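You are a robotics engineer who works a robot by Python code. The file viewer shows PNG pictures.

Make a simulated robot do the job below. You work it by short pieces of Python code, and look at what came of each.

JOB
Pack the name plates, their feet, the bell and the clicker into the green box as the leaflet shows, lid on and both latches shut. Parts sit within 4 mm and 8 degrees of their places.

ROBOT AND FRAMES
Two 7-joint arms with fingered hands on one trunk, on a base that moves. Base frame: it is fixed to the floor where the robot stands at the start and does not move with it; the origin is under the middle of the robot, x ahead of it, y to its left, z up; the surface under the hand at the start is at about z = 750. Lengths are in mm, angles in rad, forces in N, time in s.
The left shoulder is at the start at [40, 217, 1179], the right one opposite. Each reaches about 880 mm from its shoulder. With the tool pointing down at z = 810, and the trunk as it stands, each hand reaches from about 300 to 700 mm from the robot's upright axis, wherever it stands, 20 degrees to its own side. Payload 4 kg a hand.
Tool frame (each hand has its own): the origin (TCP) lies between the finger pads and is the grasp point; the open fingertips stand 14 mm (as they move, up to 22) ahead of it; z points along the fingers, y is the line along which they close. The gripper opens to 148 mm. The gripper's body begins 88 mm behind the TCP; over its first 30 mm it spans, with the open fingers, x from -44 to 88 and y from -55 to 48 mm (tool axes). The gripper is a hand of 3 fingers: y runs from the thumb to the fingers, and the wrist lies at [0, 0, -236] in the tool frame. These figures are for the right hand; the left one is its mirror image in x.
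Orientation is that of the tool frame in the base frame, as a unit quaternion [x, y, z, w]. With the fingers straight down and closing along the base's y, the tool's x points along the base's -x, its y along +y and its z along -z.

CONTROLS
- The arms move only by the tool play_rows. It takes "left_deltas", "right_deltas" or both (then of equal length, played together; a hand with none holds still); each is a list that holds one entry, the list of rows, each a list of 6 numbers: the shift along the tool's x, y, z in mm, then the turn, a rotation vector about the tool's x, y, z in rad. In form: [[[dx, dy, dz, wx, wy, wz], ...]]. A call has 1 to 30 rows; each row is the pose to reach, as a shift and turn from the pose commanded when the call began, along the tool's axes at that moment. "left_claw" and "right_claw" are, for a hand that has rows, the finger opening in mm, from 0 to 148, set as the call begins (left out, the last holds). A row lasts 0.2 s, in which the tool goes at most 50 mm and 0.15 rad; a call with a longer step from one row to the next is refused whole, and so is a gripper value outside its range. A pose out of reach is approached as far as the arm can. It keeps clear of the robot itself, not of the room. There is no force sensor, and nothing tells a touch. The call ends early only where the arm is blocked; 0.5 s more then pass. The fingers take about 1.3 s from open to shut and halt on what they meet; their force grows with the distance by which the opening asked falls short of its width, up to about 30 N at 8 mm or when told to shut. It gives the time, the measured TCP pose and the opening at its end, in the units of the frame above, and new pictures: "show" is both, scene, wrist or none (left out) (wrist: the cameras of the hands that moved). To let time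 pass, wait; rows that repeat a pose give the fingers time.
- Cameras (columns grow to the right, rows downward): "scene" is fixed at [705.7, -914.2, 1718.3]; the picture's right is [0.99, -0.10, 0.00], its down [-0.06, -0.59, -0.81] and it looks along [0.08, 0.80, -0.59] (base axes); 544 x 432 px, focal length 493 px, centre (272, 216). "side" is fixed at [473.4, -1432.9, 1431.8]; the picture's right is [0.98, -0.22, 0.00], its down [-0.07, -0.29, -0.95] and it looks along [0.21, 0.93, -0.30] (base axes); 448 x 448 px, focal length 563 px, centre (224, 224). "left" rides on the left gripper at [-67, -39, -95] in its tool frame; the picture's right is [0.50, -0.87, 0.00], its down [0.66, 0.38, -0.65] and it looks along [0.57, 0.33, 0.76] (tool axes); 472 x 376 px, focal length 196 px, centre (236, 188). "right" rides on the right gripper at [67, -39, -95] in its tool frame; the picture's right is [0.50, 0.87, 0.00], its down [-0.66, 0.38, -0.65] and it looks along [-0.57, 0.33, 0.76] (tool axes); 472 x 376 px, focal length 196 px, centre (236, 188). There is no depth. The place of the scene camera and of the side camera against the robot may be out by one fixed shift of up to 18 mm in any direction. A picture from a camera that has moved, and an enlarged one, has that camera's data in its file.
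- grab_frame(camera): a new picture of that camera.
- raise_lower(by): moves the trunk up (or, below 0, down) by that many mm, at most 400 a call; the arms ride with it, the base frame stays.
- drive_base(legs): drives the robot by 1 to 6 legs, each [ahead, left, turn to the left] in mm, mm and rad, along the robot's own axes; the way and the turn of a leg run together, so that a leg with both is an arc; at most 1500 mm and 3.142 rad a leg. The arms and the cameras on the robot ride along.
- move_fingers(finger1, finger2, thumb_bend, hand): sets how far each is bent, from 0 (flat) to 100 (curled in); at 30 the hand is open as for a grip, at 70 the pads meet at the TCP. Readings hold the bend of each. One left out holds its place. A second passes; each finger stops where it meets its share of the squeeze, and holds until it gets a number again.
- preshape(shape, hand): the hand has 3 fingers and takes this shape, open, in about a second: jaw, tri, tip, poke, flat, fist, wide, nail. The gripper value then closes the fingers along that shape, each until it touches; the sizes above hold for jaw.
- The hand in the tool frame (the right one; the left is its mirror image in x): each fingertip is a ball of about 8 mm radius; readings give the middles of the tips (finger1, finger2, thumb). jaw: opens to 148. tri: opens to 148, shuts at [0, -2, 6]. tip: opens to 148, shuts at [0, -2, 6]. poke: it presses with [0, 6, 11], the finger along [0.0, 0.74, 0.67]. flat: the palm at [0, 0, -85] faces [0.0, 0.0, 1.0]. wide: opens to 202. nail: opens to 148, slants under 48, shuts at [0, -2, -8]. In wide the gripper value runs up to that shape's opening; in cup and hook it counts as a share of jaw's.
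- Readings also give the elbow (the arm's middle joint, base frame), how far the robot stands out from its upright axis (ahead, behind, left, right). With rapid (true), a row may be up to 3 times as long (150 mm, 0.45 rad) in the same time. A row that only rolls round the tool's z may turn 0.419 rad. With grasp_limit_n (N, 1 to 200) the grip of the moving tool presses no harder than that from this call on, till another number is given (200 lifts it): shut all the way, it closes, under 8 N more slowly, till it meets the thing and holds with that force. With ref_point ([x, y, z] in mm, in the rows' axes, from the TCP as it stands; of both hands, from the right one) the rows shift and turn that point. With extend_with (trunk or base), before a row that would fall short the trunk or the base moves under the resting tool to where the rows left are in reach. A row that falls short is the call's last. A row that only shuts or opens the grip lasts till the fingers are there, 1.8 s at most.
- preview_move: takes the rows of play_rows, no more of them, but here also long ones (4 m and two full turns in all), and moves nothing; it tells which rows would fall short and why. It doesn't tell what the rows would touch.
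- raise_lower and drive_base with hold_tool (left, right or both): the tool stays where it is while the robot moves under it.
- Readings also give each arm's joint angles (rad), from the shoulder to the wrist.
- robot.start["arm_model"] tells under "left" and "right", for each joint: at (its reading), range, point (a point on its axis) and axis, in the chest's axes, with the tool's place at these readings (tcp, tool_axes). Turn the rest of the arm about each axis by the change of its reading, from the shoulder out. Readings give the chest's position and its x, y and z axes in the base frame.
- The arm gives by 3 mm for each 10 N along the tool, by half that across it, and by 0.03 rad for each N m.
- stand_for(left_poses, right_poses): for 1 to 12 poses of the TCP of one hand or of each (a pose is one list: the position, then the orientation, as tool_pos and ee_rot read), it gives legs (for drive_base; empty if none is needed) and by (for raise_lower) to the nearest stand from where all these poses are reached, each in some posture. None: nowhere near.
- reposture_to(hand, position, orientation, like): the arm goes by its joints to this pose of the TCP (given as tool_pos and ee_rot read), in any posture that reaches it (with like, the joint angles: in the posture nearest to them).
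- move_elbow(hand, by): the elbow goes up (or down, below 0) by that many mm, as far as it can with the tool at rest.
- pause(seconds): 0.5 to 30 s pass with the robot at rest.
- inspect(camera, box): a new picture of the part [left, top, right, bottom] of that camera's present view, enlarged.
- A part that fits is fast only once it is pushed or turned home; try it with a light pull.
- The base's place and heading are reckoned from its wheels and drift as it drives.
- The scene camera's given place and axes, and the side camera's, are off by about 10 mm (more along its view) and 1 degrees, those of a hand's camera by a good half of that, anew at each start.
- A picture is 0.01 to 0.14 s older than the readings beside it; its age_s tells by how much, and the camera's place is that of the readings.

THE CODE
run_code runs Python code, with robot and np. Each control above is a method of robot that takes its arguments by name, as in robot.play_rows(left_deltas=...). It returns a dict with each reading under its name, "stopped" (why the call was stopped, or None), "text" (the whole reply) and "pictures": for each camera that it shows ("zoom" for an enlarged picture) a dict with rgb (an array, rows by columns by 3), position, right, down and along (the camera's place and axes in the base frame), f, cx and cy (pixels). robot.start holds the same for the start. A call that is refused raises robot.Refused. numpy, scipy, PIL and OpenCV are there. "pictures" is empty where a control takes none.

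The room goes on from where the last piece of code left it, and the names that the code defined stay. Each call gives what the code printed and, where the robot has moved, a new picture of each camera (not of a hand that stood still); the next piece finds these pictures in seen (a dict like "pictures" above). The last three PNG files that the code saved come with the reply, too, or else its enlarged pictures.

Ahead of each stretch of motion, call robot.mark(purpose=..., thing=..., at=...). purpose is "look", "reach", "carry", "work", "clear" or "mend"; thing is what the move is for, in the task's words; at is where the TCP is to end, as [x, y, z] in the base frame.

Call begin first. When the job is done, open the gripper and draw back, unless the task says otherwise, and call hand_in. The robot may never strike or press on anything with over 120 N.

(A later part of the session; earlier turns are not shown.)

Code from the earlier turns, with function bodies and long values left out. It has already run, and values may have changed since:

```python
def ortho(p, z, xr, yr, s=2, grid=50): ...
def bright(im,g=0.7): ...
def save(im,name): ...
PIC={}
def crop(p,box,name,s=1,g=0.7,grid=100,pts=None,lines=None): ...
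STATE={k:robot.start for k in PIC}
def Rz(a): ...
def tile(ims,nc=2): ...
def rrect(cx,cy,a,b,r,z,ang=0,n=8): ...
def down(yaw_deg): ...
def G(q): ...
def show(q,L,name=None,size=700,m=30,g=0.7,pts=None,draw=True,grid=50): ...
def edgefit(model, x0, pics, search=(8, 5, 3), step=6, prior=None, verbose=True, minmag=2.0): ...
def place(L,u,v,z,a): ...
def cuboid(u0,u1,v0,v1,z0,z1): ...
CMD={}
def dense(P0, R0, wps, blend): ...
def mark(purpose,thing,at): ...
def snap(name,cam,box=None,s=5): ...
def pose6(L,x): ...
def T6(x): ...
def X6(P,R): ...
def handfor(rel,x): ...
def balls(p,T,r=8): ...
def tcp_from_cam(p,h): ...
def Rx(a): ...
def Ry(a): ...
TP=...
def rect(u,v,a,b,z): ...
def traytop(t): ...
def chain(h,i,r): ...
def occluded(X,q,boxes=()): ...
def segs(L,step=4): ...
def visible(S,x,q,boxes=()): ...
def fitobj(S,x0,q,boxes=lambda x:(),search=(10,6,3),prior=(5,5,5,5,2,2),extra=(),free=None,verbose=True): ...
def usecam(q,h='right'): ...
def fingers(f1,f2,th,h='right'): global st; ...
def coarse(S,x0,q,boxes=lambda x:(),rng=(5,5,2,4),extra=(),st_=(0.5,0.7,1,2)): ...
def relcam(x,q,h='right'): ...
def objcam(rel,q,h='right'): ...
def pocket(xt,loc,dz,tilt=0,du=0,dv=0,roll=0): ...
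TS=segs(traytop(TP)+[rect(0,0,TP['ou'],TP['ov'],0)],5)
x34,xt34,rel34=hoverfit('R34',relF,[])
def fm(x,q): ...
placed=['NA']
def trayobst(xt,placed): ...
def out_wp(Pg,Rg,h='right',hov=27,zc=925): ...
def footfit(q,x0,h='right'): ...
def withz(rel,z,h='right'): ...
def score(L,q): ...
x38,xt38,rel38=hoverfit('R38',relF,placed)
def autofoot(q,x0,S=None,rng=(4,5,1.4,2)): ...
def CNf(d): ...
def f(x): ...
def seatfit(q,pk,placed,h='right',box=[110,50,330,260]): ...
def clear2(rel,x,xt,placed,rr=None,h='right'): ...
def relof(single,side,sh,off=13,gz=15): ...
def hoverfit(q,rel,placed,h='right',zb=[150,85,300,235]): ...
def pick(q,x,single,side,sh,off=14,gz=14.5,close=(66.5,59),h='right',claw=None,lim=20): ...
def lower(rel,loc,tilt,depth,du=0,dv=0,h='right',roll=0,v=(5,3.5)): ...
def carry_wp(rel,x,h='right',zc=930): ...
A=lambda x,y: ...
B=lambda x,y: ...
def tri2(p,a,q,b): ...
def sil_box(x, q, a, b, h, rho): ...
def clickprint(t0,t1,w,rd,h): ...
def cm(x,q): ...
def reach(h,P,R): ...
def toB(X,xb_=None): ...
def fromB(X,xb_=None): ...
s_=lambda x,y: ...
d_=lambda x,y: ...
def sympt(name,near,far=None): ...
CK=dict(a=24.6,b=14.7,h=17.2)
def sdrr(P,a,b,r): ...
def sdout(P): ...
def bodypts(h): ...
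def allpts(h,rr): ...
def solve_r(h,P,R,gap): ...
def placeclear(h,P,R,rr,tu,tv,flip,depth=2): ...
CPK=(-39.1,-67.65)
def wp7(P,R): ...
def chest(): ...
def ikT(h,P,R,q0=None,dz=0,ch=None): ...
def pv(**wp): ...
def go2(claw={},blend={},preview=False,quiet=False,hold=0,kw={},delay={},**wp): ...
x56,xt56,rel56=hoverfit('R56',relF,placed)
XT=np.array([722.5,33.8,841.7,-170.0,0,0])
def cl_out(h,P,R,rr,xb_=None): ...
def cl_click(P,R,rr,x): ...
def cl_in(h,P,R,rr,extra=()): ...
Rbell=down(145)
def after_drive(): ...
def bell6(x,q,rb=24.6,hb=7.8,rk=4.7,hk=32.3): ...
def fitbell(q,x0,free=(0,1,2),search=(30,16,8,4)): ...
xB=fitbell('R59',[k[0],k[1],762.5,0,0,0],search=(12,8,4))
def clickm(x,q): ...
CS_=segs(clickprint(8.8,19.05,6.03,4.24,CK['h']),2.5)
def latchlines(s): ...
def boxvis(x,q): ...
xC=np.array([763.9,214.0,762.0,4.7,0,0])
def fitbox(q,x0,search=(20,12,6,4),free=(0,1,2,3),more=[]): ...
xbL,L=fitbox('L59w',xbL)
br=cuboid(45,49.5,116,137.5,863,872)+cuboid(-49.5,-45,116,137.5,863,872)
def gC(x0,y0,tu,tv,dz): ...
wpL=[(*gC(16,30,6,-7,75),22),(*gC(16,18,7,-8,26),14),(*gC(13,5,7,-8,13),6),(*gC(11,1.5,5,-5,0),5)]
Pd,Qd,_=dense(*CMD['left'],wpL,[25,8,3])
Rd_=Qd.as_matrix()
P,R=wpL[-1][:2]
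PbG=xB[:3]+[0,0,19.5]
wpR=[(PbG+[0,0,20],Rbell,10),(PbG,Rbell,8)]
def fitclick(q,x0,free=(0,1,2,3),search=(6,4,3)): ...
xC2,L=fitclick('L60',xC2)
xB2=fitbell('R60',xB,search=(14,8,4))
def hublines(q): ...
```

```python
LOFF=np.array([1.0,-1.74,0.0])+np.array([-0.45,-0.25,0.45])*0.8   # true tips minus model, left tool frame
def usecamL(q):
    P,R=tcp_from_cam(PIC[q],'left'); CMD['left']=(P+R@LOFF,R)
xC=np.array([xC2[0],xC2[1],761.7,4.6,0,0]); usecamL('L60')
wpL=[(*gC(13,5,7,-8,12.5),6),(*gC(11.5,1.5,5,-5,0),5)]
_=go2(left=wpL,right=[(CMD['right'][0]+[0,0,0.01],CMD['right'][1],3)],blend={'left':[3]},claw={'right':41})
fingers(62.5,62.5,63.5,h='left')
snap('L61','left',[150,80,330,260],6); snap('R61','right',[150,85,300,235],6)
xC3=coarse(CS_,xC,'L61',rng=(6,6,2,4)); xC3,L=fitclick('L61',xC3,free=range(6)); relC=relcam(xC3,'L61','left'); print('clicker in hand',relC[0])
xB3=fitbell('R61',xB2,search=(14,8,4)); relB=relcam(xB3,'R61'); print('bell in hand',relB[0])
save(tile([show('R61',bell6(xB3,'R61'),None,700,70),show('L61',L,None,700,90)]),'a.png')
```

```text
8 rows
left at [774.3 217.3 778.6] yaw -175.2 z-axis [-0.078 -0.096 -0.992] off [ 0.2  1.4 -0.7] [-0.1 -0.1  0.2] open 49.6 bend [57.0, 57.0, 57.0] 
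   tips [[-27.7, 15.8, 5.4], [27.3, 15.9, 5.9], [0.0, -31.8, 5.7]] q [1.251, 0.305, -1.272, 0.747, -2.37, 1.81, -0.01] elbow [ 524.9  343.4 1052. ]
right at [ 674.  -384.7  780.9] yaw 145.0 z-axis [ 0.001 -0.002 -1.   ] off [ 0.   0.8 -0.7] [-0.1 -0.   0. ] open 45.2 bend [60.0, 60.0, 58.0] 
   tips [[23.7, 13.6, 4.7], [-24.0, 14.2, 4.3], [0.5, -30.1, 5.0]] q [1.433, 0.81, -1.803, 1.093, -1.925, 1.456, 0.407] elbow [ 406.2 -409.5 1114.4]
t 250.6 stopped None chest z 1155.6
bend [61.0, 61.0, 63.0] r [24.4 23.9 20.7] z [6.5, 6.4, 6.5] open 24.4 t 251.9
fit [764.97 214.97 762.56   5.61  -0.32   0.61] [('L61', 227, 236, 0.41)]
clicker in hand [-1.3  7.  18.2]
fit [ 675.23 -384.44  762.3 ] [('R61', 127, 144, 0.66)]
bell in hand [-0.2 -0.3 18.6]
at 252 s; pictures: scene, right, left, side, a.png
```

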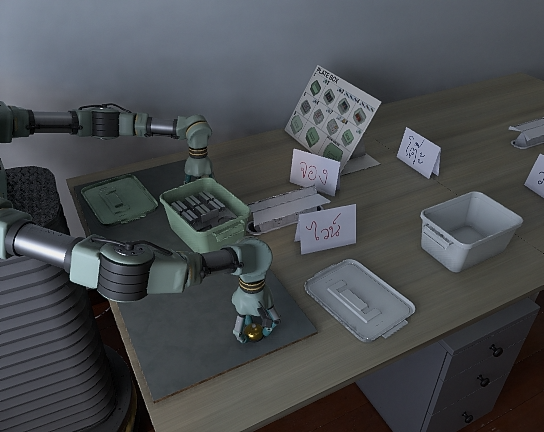

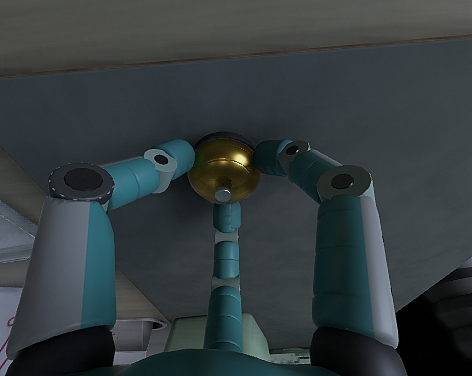

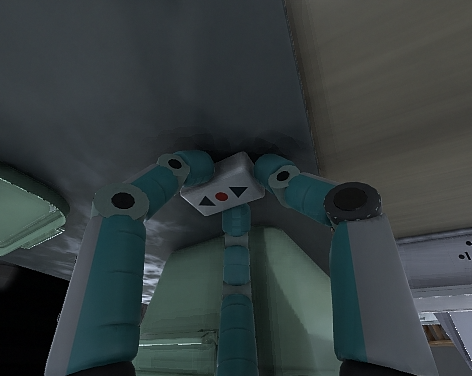

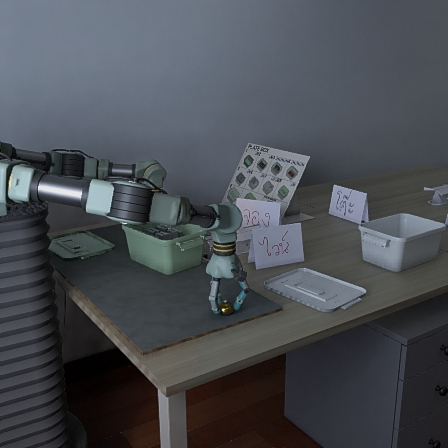

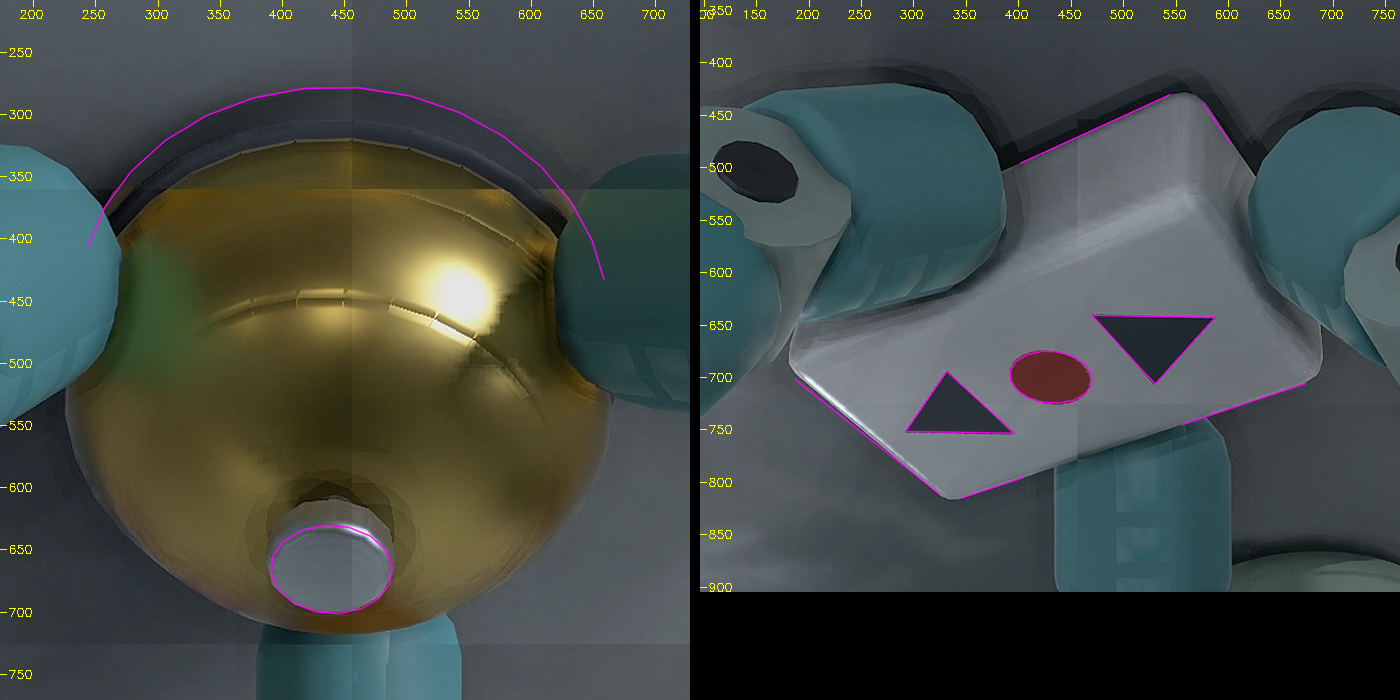

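```python
def cl_inL(rel,x,rr):
    P,R=handfor(rel,x); return cl_in('left',P+R@LOFF,R,rr)
for tu,tv in[(0,0),(0,-2),(0,-4),(-3,-2),(-3,-4)]:
    x=pocket(XT,CPK,-2.5,tu,roll=tv); print(tu,tv,cl_inL(relC,x,[24.2,24,20.5]),cl_inL(relC,x,[28.5,28.5,28.5])['wall'])
usecam('L61','left'); usecam('R61')
P0,R0=CMD['left']; xh=pocket(XT,CPK,14,-2,du=3,dv=2,roll=-3); P1,R1=handfor(relC,xh); ax=R1[:,2]/R1[2,2]
wpL=[(P0+[0.5,1.5,4],R0,3),(P0+[3,22,18],R0,14),(P0+[-2,26,100],R0,34),(P0+[-10,8,165],R0,40),(P1+ax*(942-P1[2]),R1,42),(P1+ax*22,R1,22),(P1,R1,9)]
Pd,Qd,_=dense(*CMD['left'],wpL,[2,10,30,30,28,8]); Rd_=Qd.as_matrix()
print([round(float(cl_out('left',Pd[i]+Rd_[i]@LOFF,Rd_[i],[24]*3,xbL)),1) for i in range(0,250,10)])
Pr,Rr=CMD['right']; wpR=[(Pr+[0,0,4],Rr,2.5),(Pr+[0,0,45],Rr,15),(Pr+[25,55,135],Rr,20)]
BL={'left':[2,10,30,30,28,8],'right':[0,25]}
_=go2(left=wpL,right=wpR,blend=BL,preview=True)
```

```text
0 0 {'wall': 4.3, 'tray': -1.5, 'handle': 8.5, 'feet': 9.8} 1.0
0 -2 {'wall': 6.1, 'tray': -1.5, 'handle': 8.3, 'feet': 8.5} 2.9
0 -4 {'wall': 8.0, 'tray': -2.1, 'handle': 8.0, 'feet': 7.2} 4.7
-3 -2 {'wall': 6.0, 'tray': -1.5, 'handle': 9.2, 'feet': 8.3} 2.8
-3 -4 {'wall': 7.9, 'tray': -2.2, 'handle': 8.9, 'feet': 7.0} 4.6
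[3.5, 3.4, 3.5, 3.5, 3.6, 3.7, 3.6, 4.5, 5.9, 7.3, 8.5, 9.8, 11.2, 9.5, 9.2, 13.0, 16.9, 20.2, 25.3, 30.7, 35.5, 40.6, 45.7, 48.8, 50.7]
every row is in reach
left fingertips at the last pose, as now bent (base frame): [[649.0, 238.0, 863.0], [671.0, 203.0, 869.0], [688.0, 237.0, 865.0]]
right fingertips at the last pose, as now bent (base frame): [[752.0, -72.0, 912.0], [763.0, -25.0, 912.0], [801.0, -59.0, 912.0]]
at 252 s; pictures: scene, side
```

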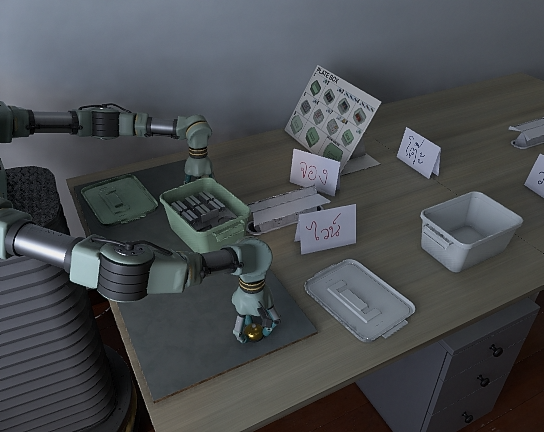

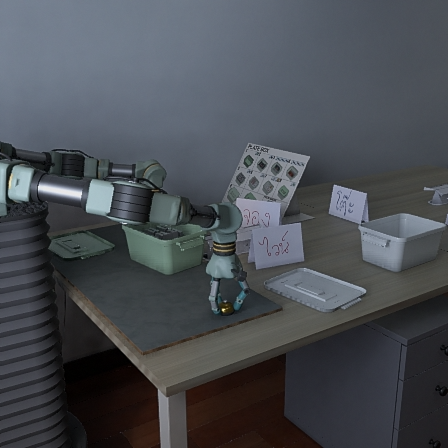

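```python
wpR=[(Pr+[0,0,4],Rr,2.5),(Pr+[0,4,24],Rr,6)]
mark('carry','clicker',handfor(relC,pocket(XT,CPK,-1.5,-2,roll=-2))[0])
_=go2(left=wpL,right=wpR,blend={'left':BL['left'],'right':[0]})
snap('L62','left',[40,20,432,300],4); snap('L62z','left',[150,80,330,260],6); snap('R62','right',[150,85,300,235],6)
x=objcam(relC,'L62z','left'); x=coarse(CS_,x,'L62z',rng=(4,4,2,4)); x62,L=fitclick('L62z',x,free=range(6)); rel62=relcam(x62,'L62z','left'); print('in hand',rel62[0],relC[0])
ex=[(x62,np.array([0,0,8.6]),[25,15,9])]+trayobst(XT,placed)
xt=coarse(TS,XT+[2,0,0,0,0,0],'L62',rng=(6,6,3,2),extra=ex,st_=(0.7,0.7,1,1)); xt62,Lt=fitobj(TS,xt,'L62',search=(6,4,3),extra=ex,free=(0,1,2,3))
crop(G('L62'),[0,0,1568,1120],'a.png',0.8,0.6,100,None,L+[(l,(0,255,255)) for l in Lt])
print('clicker',x62,'want',pocket(xt62,CPK,10,-2,roll=-2))
xB4=fitbell('R62',objcam(relB,'R62'),search=(14,8,4)); print('bell in hand',relcam(xB4,'R62')[0],relB[0]); show('R62',bell6(xB4,'R62'),'b.png',500,70)
```

```text
19 rows
left at [707.  -32.8 873.1] yaw -171.1 z-axis [-0.029 -0.161 -0.986] off [ 1.   1.7 -0.3] [-0.3  0.1 -0. ] open 23.7 bend [61.0, 61.0, 64.0] 
   tips [[-21.4, 11.8, 6.5], [20.6, 11.3, 7.3], [0.5, -20.0, 6.8]] q [1.344, -0.01, -1.25, 0.995, -2.457, 1.927, 0.553] elbow [ 538.   226.7 1081.4]
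right at [ 674.5 -381.8  805.1] yaw 145.0 z-axis [ 0.001 -0.002 -1.   ] off [-0.4 -1.4  0.2] [ 0.  -0.2 -0.1] open 45.2 bend [60.0, 60.0, 57.0] 
   tips [[23.7, 13.6, 4.7], [-24.0, 14.2, 4.3], [0.5, -30.1, 5.0]] q [1.489, 0.827, -1.813, 1.143, -1.937, 1.508, 0.417] elbow [ 406.1 -412.  1129.4]
t 256.9 stopped None chest z 1154.4
fit [699.33 -35.92 853.86   9.73  -1.89  -4.26] [('L62z', 223, 230, 0.44)]
in hand [-1.2  7.4 18.3] [-1.3  7.  18.2]
fit [ 723.85   32.35  840.48 -170.  ] [('L62', 495, 2901, 0.25)]
clicker [699.3 -35.9 853.9   9.7  -1.9  -4.3] want [697.1 -41.1 850.5  10.   -2.   -2. ]
fit [ 675.95 -382.28  786.2 ] [('R62', 124, 144, 0.73)]
bell in hand [-0.3 -0.5 18.7] [-0.2 -0.3 18.6]
at 257 s; pictures: scene, right, left, side, a.png, b.png
```

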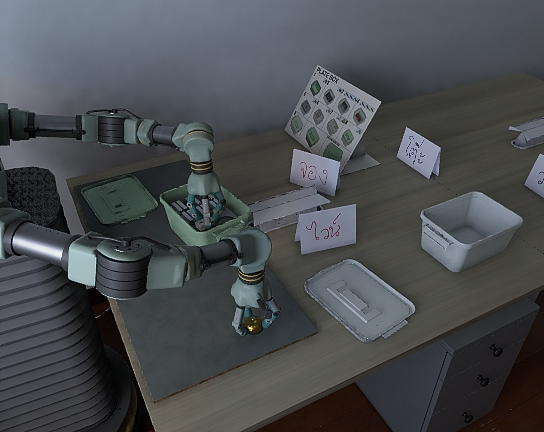

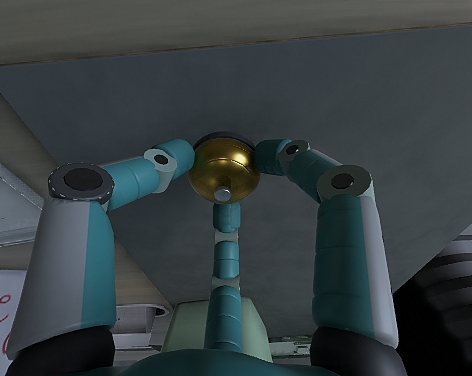

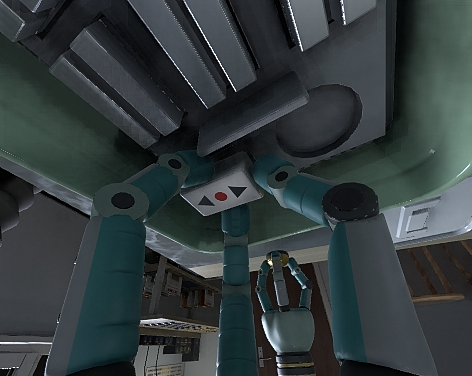

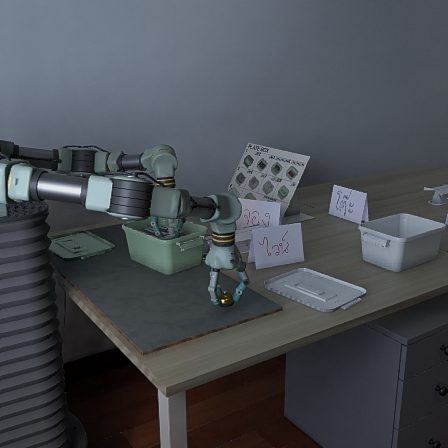

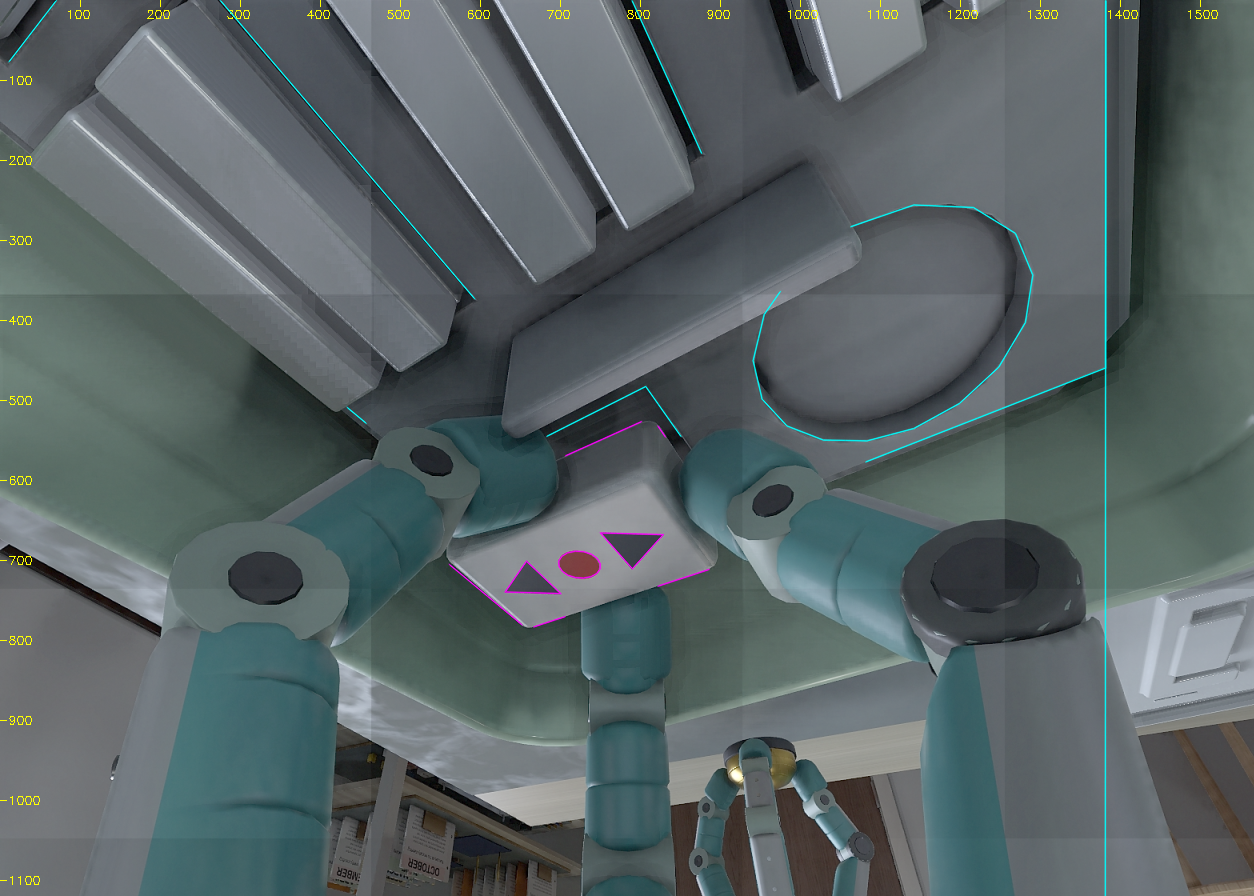

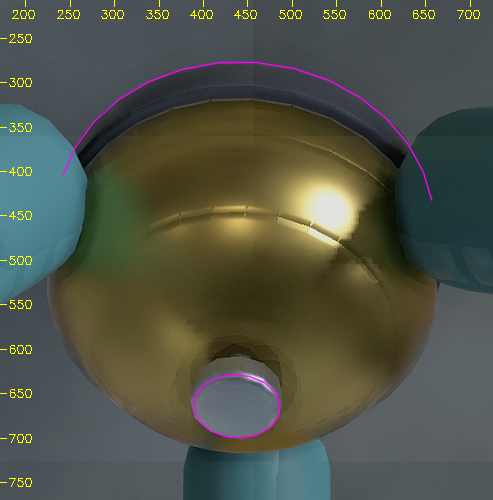

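```python
def pk_m(x,q): return pose6([rect(x[0],x[1],x[2],x[3],0)],xt56)
edgefit(pk_m,[TP['cu'],TP['cv'],TP['chu'],TP['chv']],['R56'],search=(6,4,3),minmag=1)
POS={'L59':np.array([764.03,214.28,762.61,4.71,0,0]),'L60':xC2,'L61':xC3,'L62z':x62,'L54':np.array([763.34,213.96,758.9,4.66,0,0]),'L5c':np.array([762.1,213.84,758.9,4.66,0,0])}
qs=list(POS)
for q in qs:
    S=segs(clickprint(8.8,19.05,6.03,4.24,17.2),2.5); POS[q],_=fitobj(S,POS[q],q,search=(4,3),free=(0,1,2,3),verbose=False)
MASK={}
def dm(x,q):
    a,b,h,rho=x; p,r=T6(POS[q]); xx=X6(p+r@[0,0,17.2-h],r); L=sil_box(xx,q,a,b,h,rho)
    S=np.array([[l[0]+(l[1]-l[0])*t,l[0]+(l[1]-l[0])*(t+.1)] for l in L for t in np.arange(.1,.85,.1)])
    if q not in MASK: MASK[q]=~(occluded(S[:,0],q)|occluded(S[:,1],q))
    return list(S[MASK[q]])
xd=edgefit(dm,[24.6,14.7,17.2,2],qs,search=(6,4,3),step=4)
save(tile([show(q,dm(xd,q),None,520,40,0.6) for q in qs],3),'a.png'); print({q:POS[q][2].round(1) for q in qs})
```

```text
fit [38.71 67.63 25.08 16.14] [('R56', 162, 213, 0.21)]
fit [24.95 15.09 17.86  3.26] [('L59', 128, 128, 0.22), ('L60', 145, 145, 0.42), ('L61', 72, 84, 1.44), ('L62z', 83, 84, 1.36), ('L54', 96, 96, 0.06), ('L5c', 167, 177, 0.14)]
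{'L59': np.float64(761.6), 'L60': np.float64(761.8), 'L61': np.float64(763.0), 'L62z': np.float64(854.3), 'L54': np.float64(760.7), 'L5c': np.float64(762.3)}
at 257 s; pictures: a.png
```

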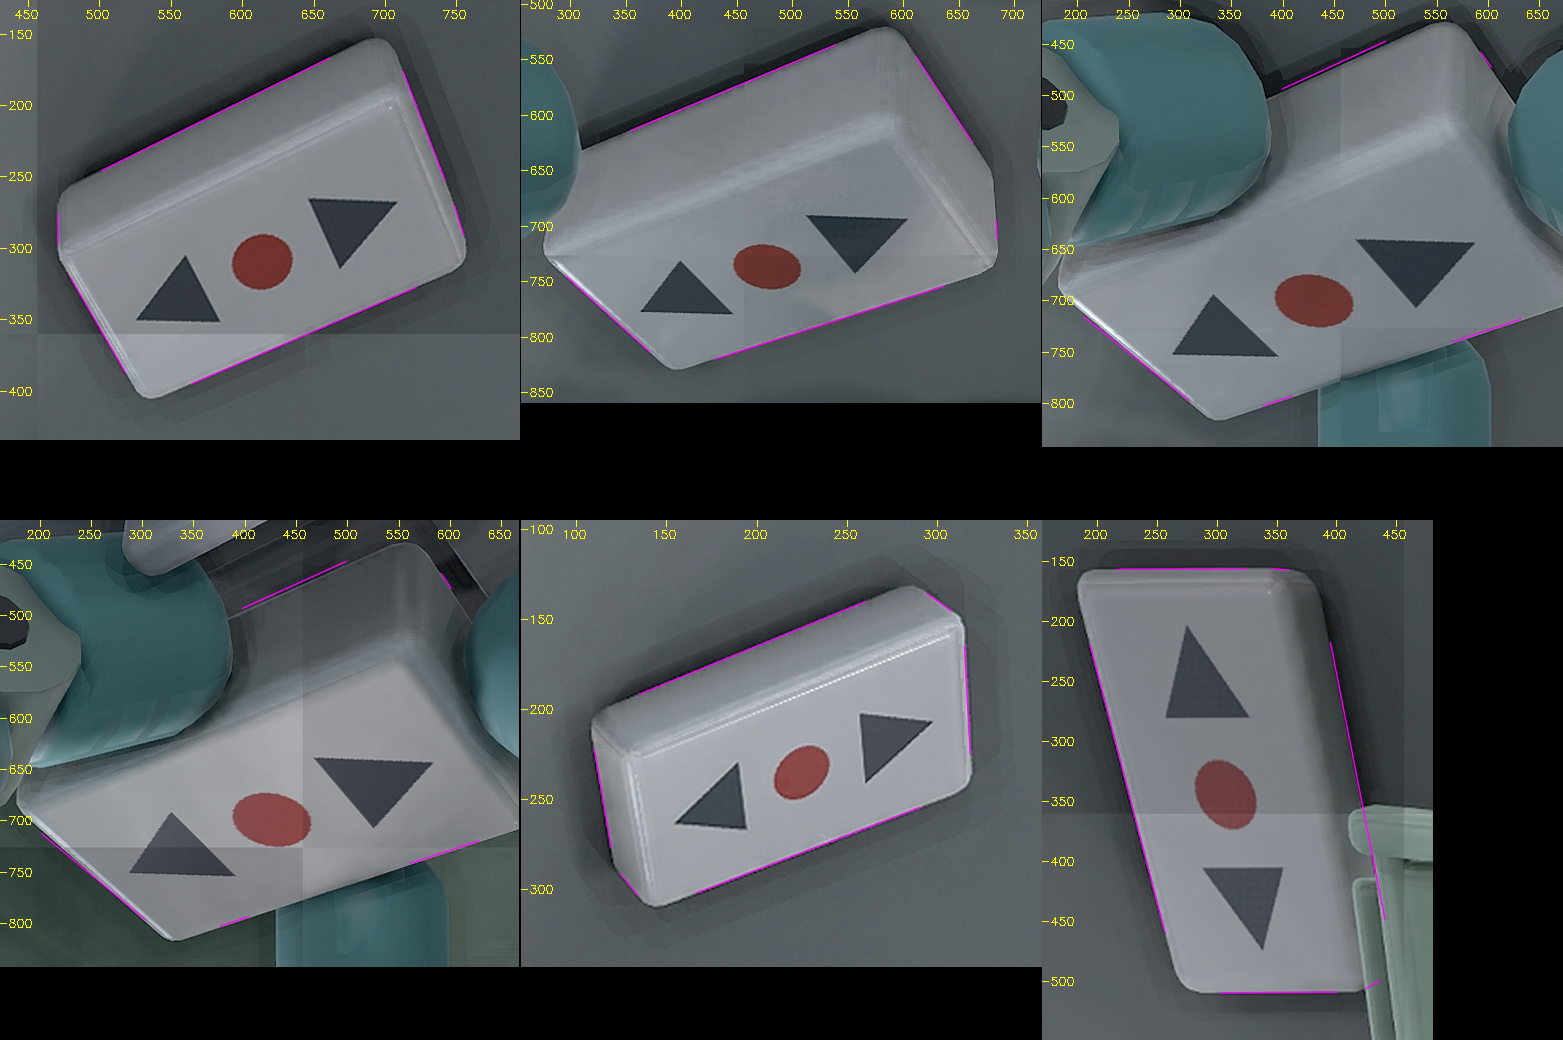

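```python
ims=[]
for q,xt in[('R56',xt56),('R38',xt38),('R34',xt34)]:
    L=pose6([rect(TP['cu'],TP['cv'],TP['chu'],TP['chv'],0)],xt)
    try: ims+=[show(q,L,None,560,40,0.45,draw=False),show(q,L,None,560,40,0.45)]
    except Exception as e: print(q,e)
save(tile(ims[:4],2),'a.png')
o=ortho(G('R56'),xt56[2],(655,740),(-70,-10),s=10,grid=10); o['rgb'] if isinstance(o,dict) else save(bright(o,0.45),'b.png')
```

```text
at 257 s; pictures: a.png, b.png
```

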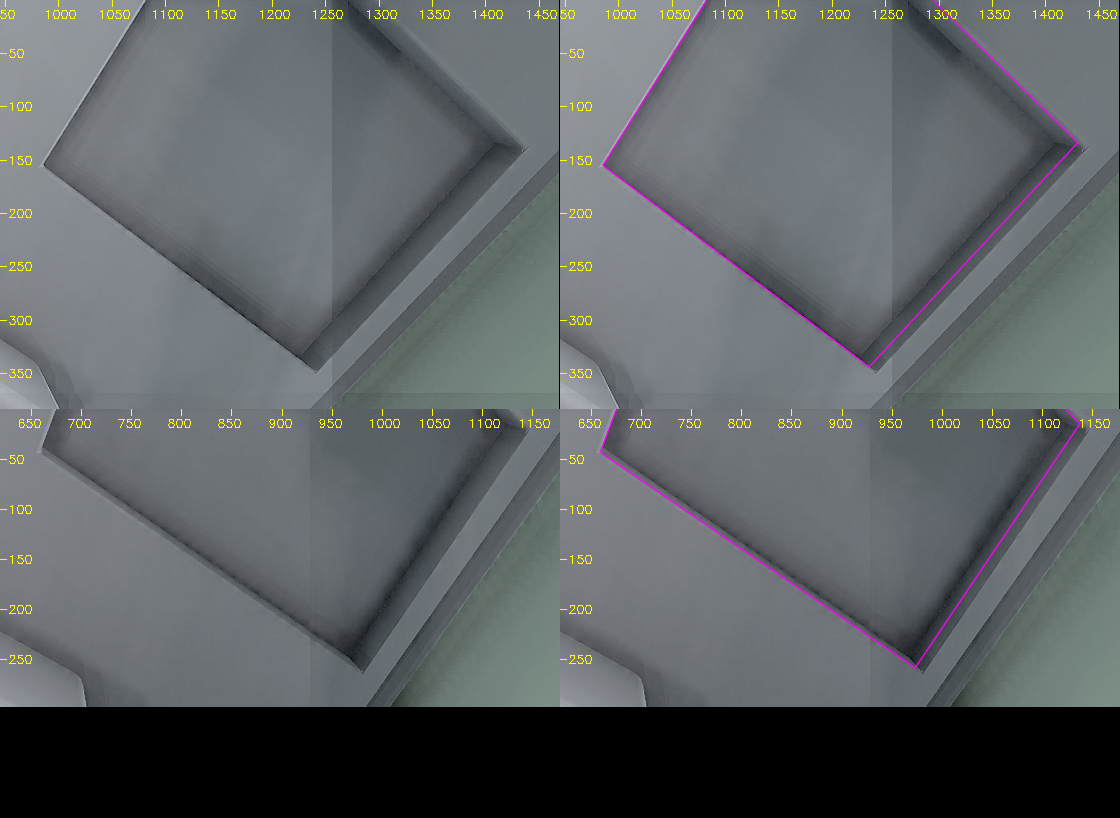

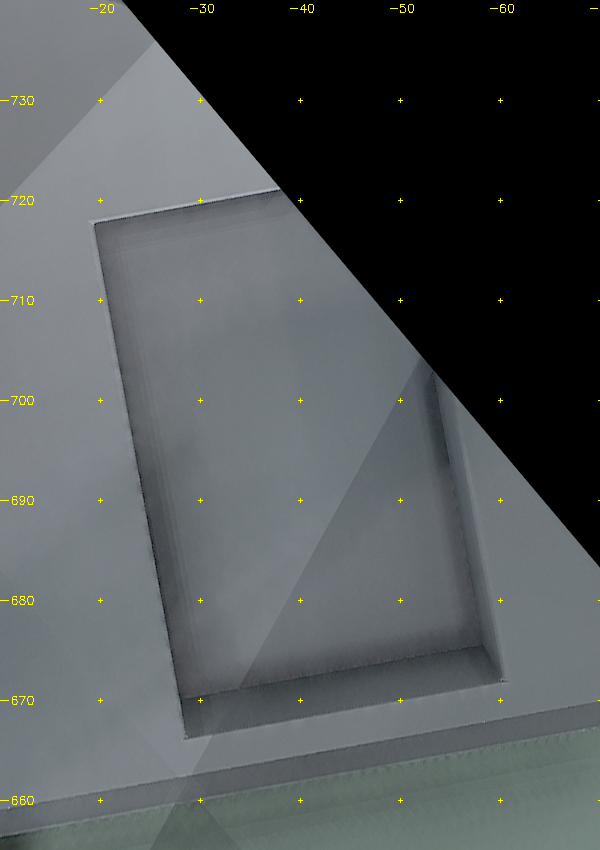

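```python
TP.update(cu=39.8,chu=26.15); CPK=(-39.8,-67.65); TS=segs(traytop(TP)+[rect(0,0,TP['ou'],TP['ov'],0)],5)
CK.update(a=24.95,b=15.05,h=17.9)
def clickm(x,q): return sil_box(x,q,CK['a'],CK['b'],CK['h'],3.2)+pose6(clickprint(8.8,19.05,6.03,4.24,CK['h']),x)
CS_=segs(clickprint(8.8,19.05,6.03,4.24,CK['h']),2.5)
x62,L=fitclick('L62z',x62-[0,0,0.7,0,0,0],free=range(6)); rel62=relcam(x62,'L62z','left')
ex=[(x62,np.array([0,0,9]),[25.3,15.3,9.3])]+trayobst(XT,placed)
xt62,Lt=fitobj(TS,xt62,'L62',search=(6,4,3),extra=ex,free=(0,1,2,3))
XT=xt62.copy(); usecam('L62z','left')
print(cl_inL(rel62,pocket(XT,CPK,-1.5,-1.5,roll=-1.5),[24.2,24,20.5]),cl_inL(rel62,pocket(XT,CPK,-1.5,-1.5,roll=-1.5),[29,29,26]))
lower(rel62,CPK,-1.5,1.6,0,0,h='left',roll=-1.5,v=(4,3))
def clickcheck(q,x0):
    snap(q,'left',[100,30,400,280],6)
    x=coarse(CS_,x0,q,rng=(2,2,3,2)); x,L=fitclick(q,x,free=range(6))
    ex=[(x,np.array([0,0,9]),[25.3,15.3,9.3])]+trayobst(XT,placed)
    xt=coarse(TS,XT,q,rng=(3,3,2,1),extra=ex,st_=(0.5,0.5,1,1)); xt,Lt=fitobj(TS,xt,q,search=(6,4,3),extra=ex,free=(0,1,2,3))
    crop(G(q),[300,400,1500,1300],'a.png',1,0.55,100,None,L+[(l,(0,255,255)) for l in Lt]); print('clicker minus pocket',x-pocket(xt,CPK,0)); return x,xt
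snap('L63','left',[100,30,400,280],3); x63,xt63=clickcheck('L63',objcam(rel62,'L63','left'))
```

```text
fit [699.24 -36.63 853.02   9.51  -1.69  -5.57] [('L62z', 230, 230, 0.17)]
fit [ 723.84   32.35  840.48 -170.  ] [('L62', 496, 2902, 0.24)]
{'wall': 4.4, 'tray': 1.4, 'handle': 9.4, 'feet': 10.7} {'wall': 0.8, 'tray': 1.1, 'handle': 10.0, 'feet': 7.2}
8 rows
left at [704.9 -38.5 858.1] yaw -170.2 z-axis [-0.044 -0.085 -0.995] off [0.2 0.3 0.5] [ 0.4  0.1 -0.2] open 23.7 bend [61.0, 61.0, 64.0] 
   tips [[-21.4, 11.8, 6.5], [20.6, 11.3, 7.3], [0.5, -20.0, 6.8]] q [1.358, -0.084, -1.307, 0.88, -2.468, 1.944, 0.532] elbow [ 535.8  197.9 1088.6]
t 259.2 stopped None chest z 1154.5
fit [696.27 -42.01 839.5    9.77  -1.59  -0.97] [('L63', 230, 230, 0.17)]
fit [ 723.41   31.48  841.21 -169.94] [('L63', 358, 3439, 0.48)]
clicker minus pocket [ 0.2  0.1 -1.7 -0.3 -1.6 -1. ]
at 259 s; pictures: scene, left, side, a.png
```

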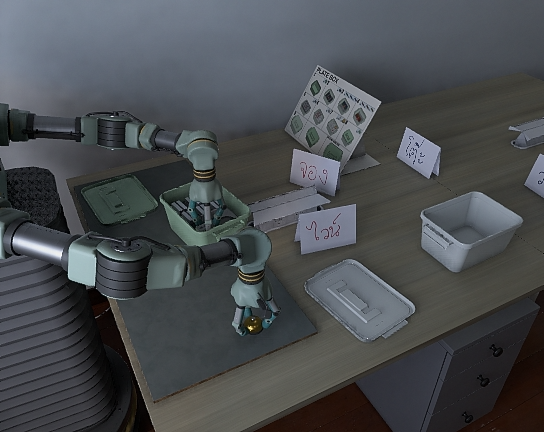

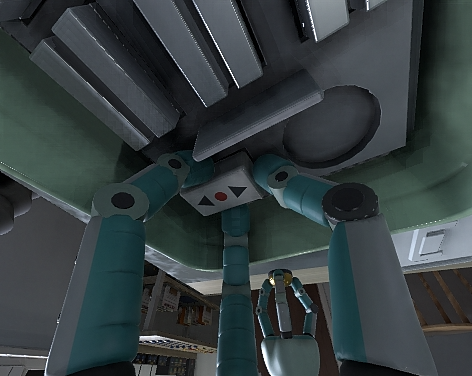

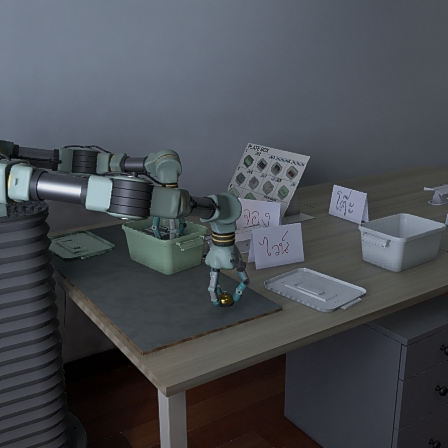

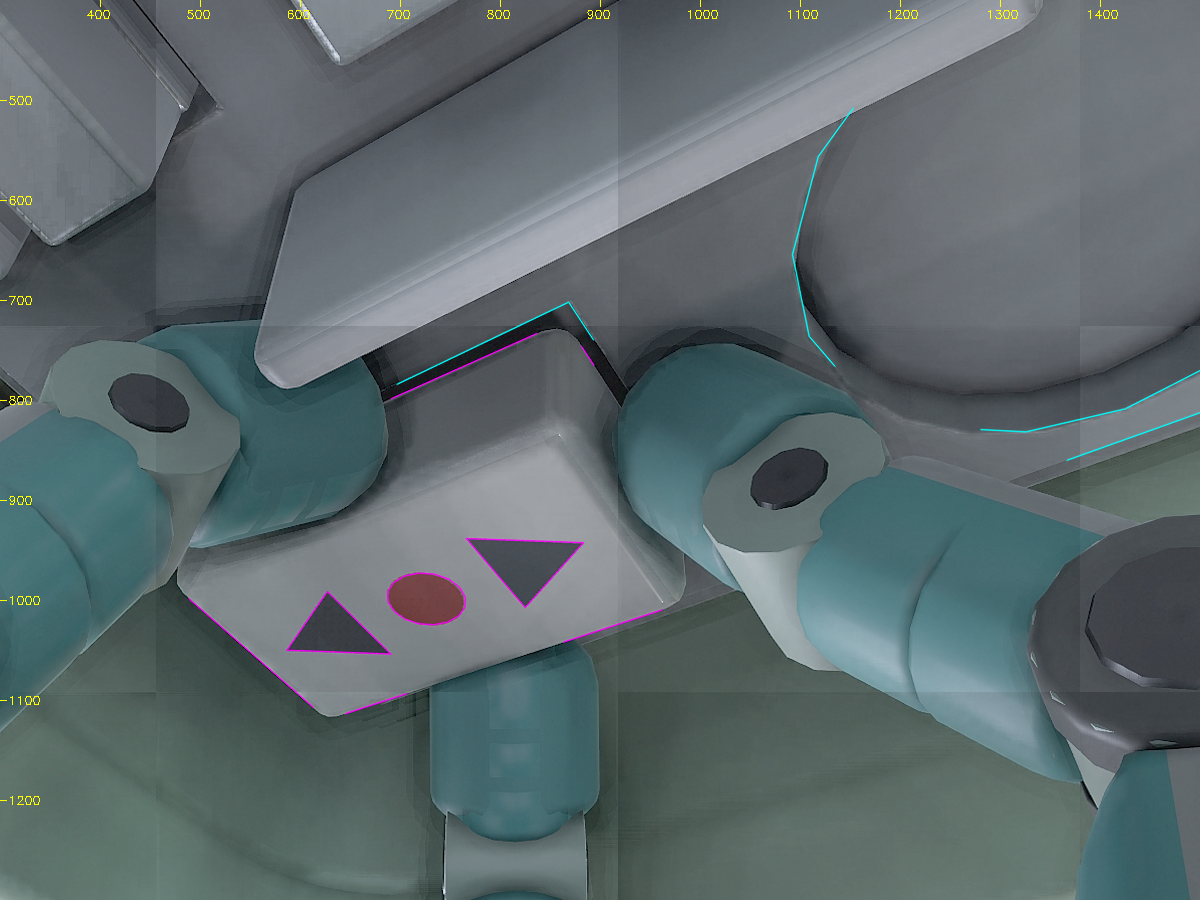

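```python
mark('clear','clicker',CMD['left'][0]); XT=xt63.copy()
fingers(58.7,58.7,59.3,h='left')
x64,xt64=clickcheck('L64',pocket(XT,CPK,-6))
```

```text
bend [60.0, 58.0, 59.0] r [24.9 28.2 28.8] z [8.8, 8.2, 6.3] open 31.8 t 260.5
fit [695.23 -41.71 833.55   9.71   0.24   0.29] [('L64', 236, 248, 0.25)]
fit [ 723.72   33.13  840.47 -169.96] [('L64', 491, 3564, 0.22)]
clicker minus pocket [-1.1 -1.3 -6.9 -0.3  0.2  0.3]
at 261 s; pictures: scene, left, side, a.png
```

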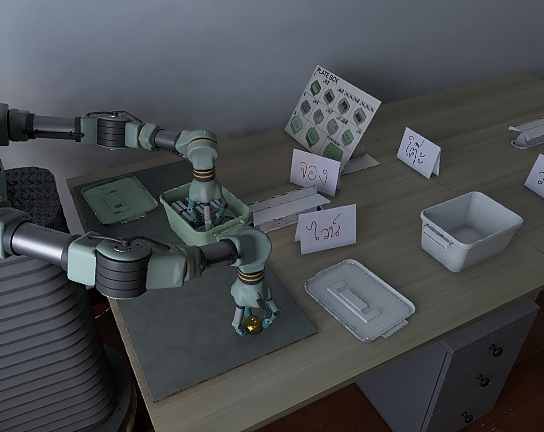

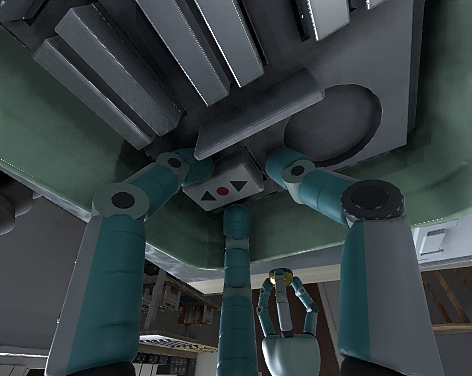

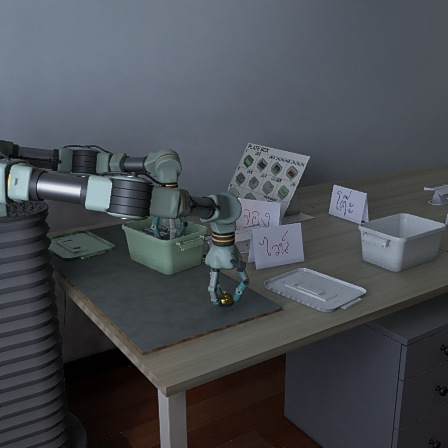

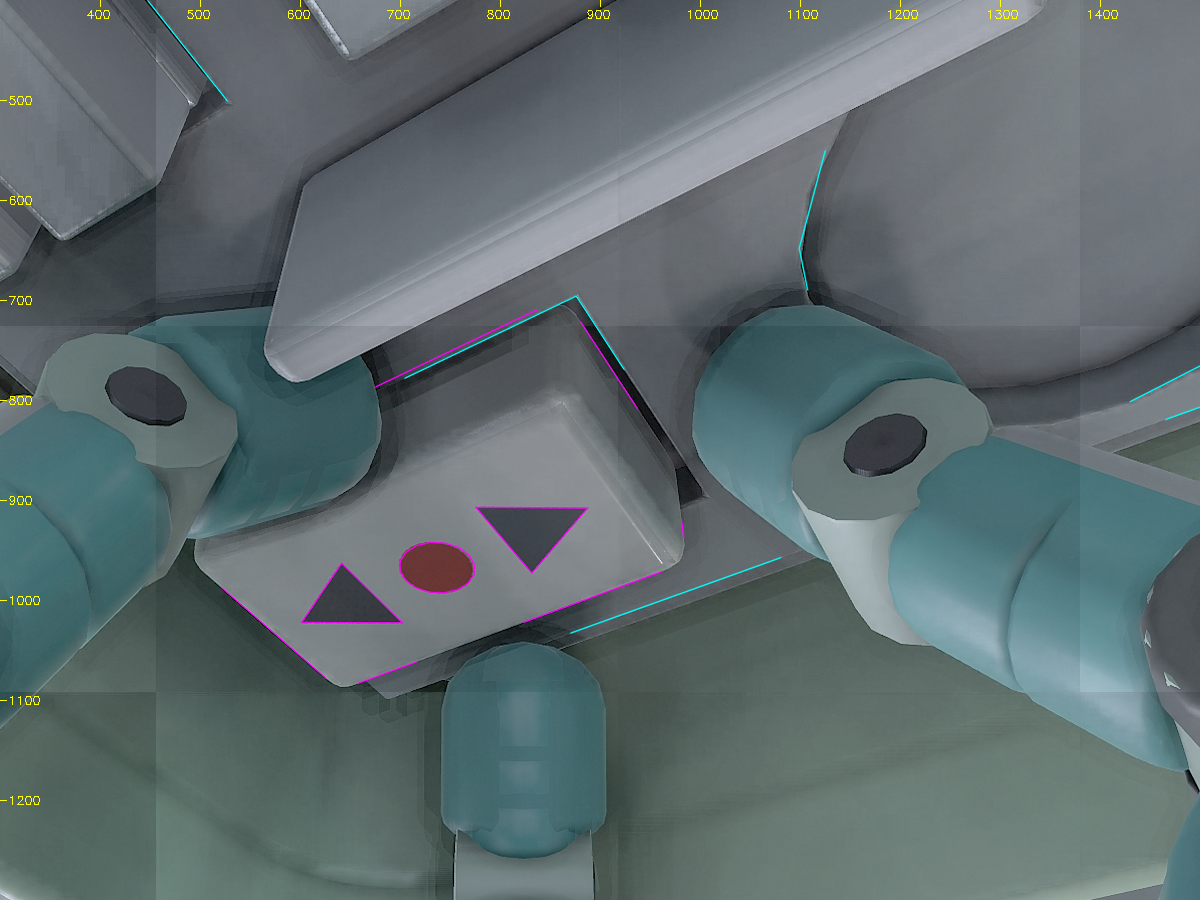

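```python
placedC=True
snap('Ll','scene',[72,165,168,232],6); snap('Lld','side',[42,222,125,268],6)
def lidup(x,q):
    u,v,ang,z0,a,b,r,hs,tw,tl,th=x; c=Rz(-np.radians(ang))@(G(q)['position']-[u,v,z0]); L=[]
    top=rrect(0,0,a-0.3,b-0.3,r,hs,n=6); bot=rrect(0,0,a-0.6,b-0.6,r,0.6,n=6)
    for P_,isb in((top,0),(bot,1)):
        for p0,p1 in zip(P_[:-1],P_[1:]):
            d=p1-p0; n=np.array([d[1],-d[0],0]); front=n@(c-p0)>0
            key=(q,isb,len(L))
            if isb and abs(d[0])>60:
                for s in(-1,1): L.append((front,np.array([[s*47,p0[1],p0[2]],[s*60,p0[1],p0[2]]])))
            else: L.append((front if isb else True,np.array([p0,p1])))
    for s in(-1,1):
        fr=s*c[1]>b; L.append((fr,np.array([[-tw+3,s*(b+tl),0.5],[tw-3,s*(b+tl),0.5]]))); L.append((fr,np.array([[tw,s*(b+2),th],[tw,s*(b+tl-2),th]])));  L.append((fr,np.array([[-tw,s*(b+2),th],[-tw,s*(b+tl-2),th]])))
    if q not in LM: LM[q]=[f for f,_ in L]
    return place([l for (f,l),k in zip(L,LM[q]) if k],u,v,z0,ang)
LM={}
x0=[542,350,6,762,97,127,30,11,40,10,4]
save(tile([show(q,lidup(x0,q),None,900,20,0.55) for q in('Ll','Lld')],1),'a.png'); show('Lll',lidup(x0,'Lll'),'b.png',1000,20)
```

```text
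at 261 s; pictures: a.png, b.png
```

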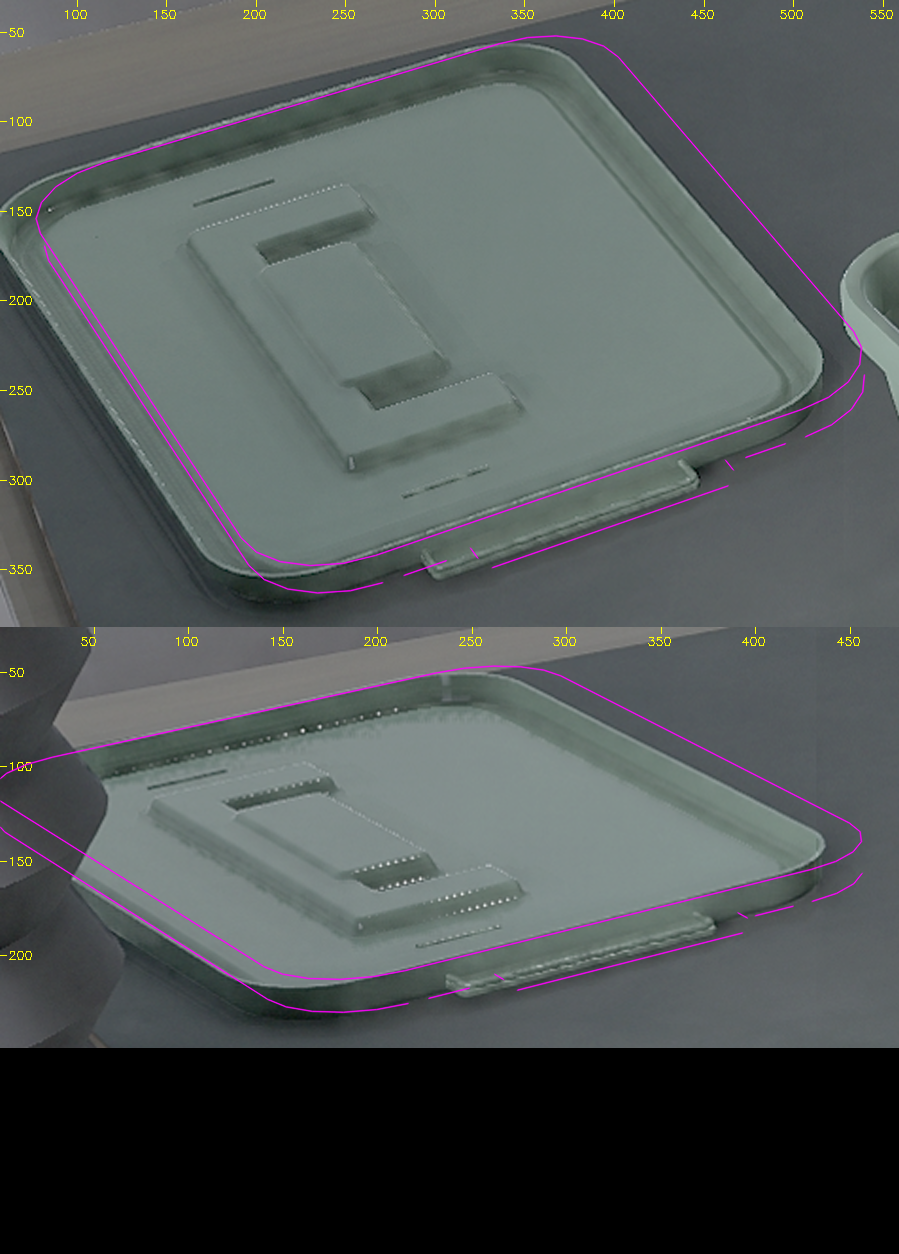

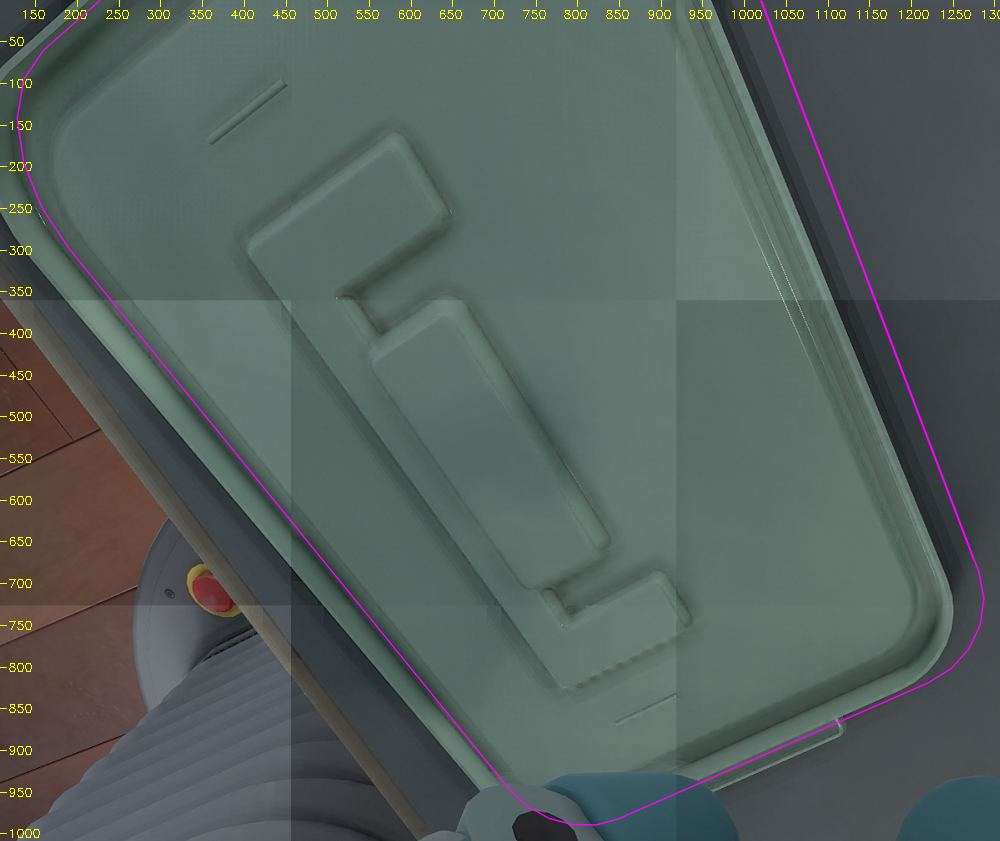

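```python
LM={}
def lidup2(x,q): 
    y=np.array(x[:11]); 
    if q=='Lll': y[:2]+=x[11:13]
    return lidup(y,q)
xl=edgefit(lidup2,[530,351.5,6,762,96.5,126.5,30,11,41,10,4,1,-1],['Ll','Lld','Lll'],search=(14,8,5,3),prior=[9,9,9,1,9,9,9,9,9,9,9,1,1])
save(tile([show(q,lidup2(xl,q),None,1000,20,0.55) for q in('Ll','Lld')],1),'a.png'); show('Lll',lidup2(xl,'Lll'),'b.png',1100,20)
```

```text
fit [529.3  350.78   6.25 772.17  97.21 127.64  29.59   0.95  42.04  21.91  -6.55   1.73   0.24] [('Ll', 269, 271, 0.19), ('Lld', 194, 229, 0.28), ('Lll', 272, 445, 0.24)]
at 261 s; pictures: a.png, b.png
```

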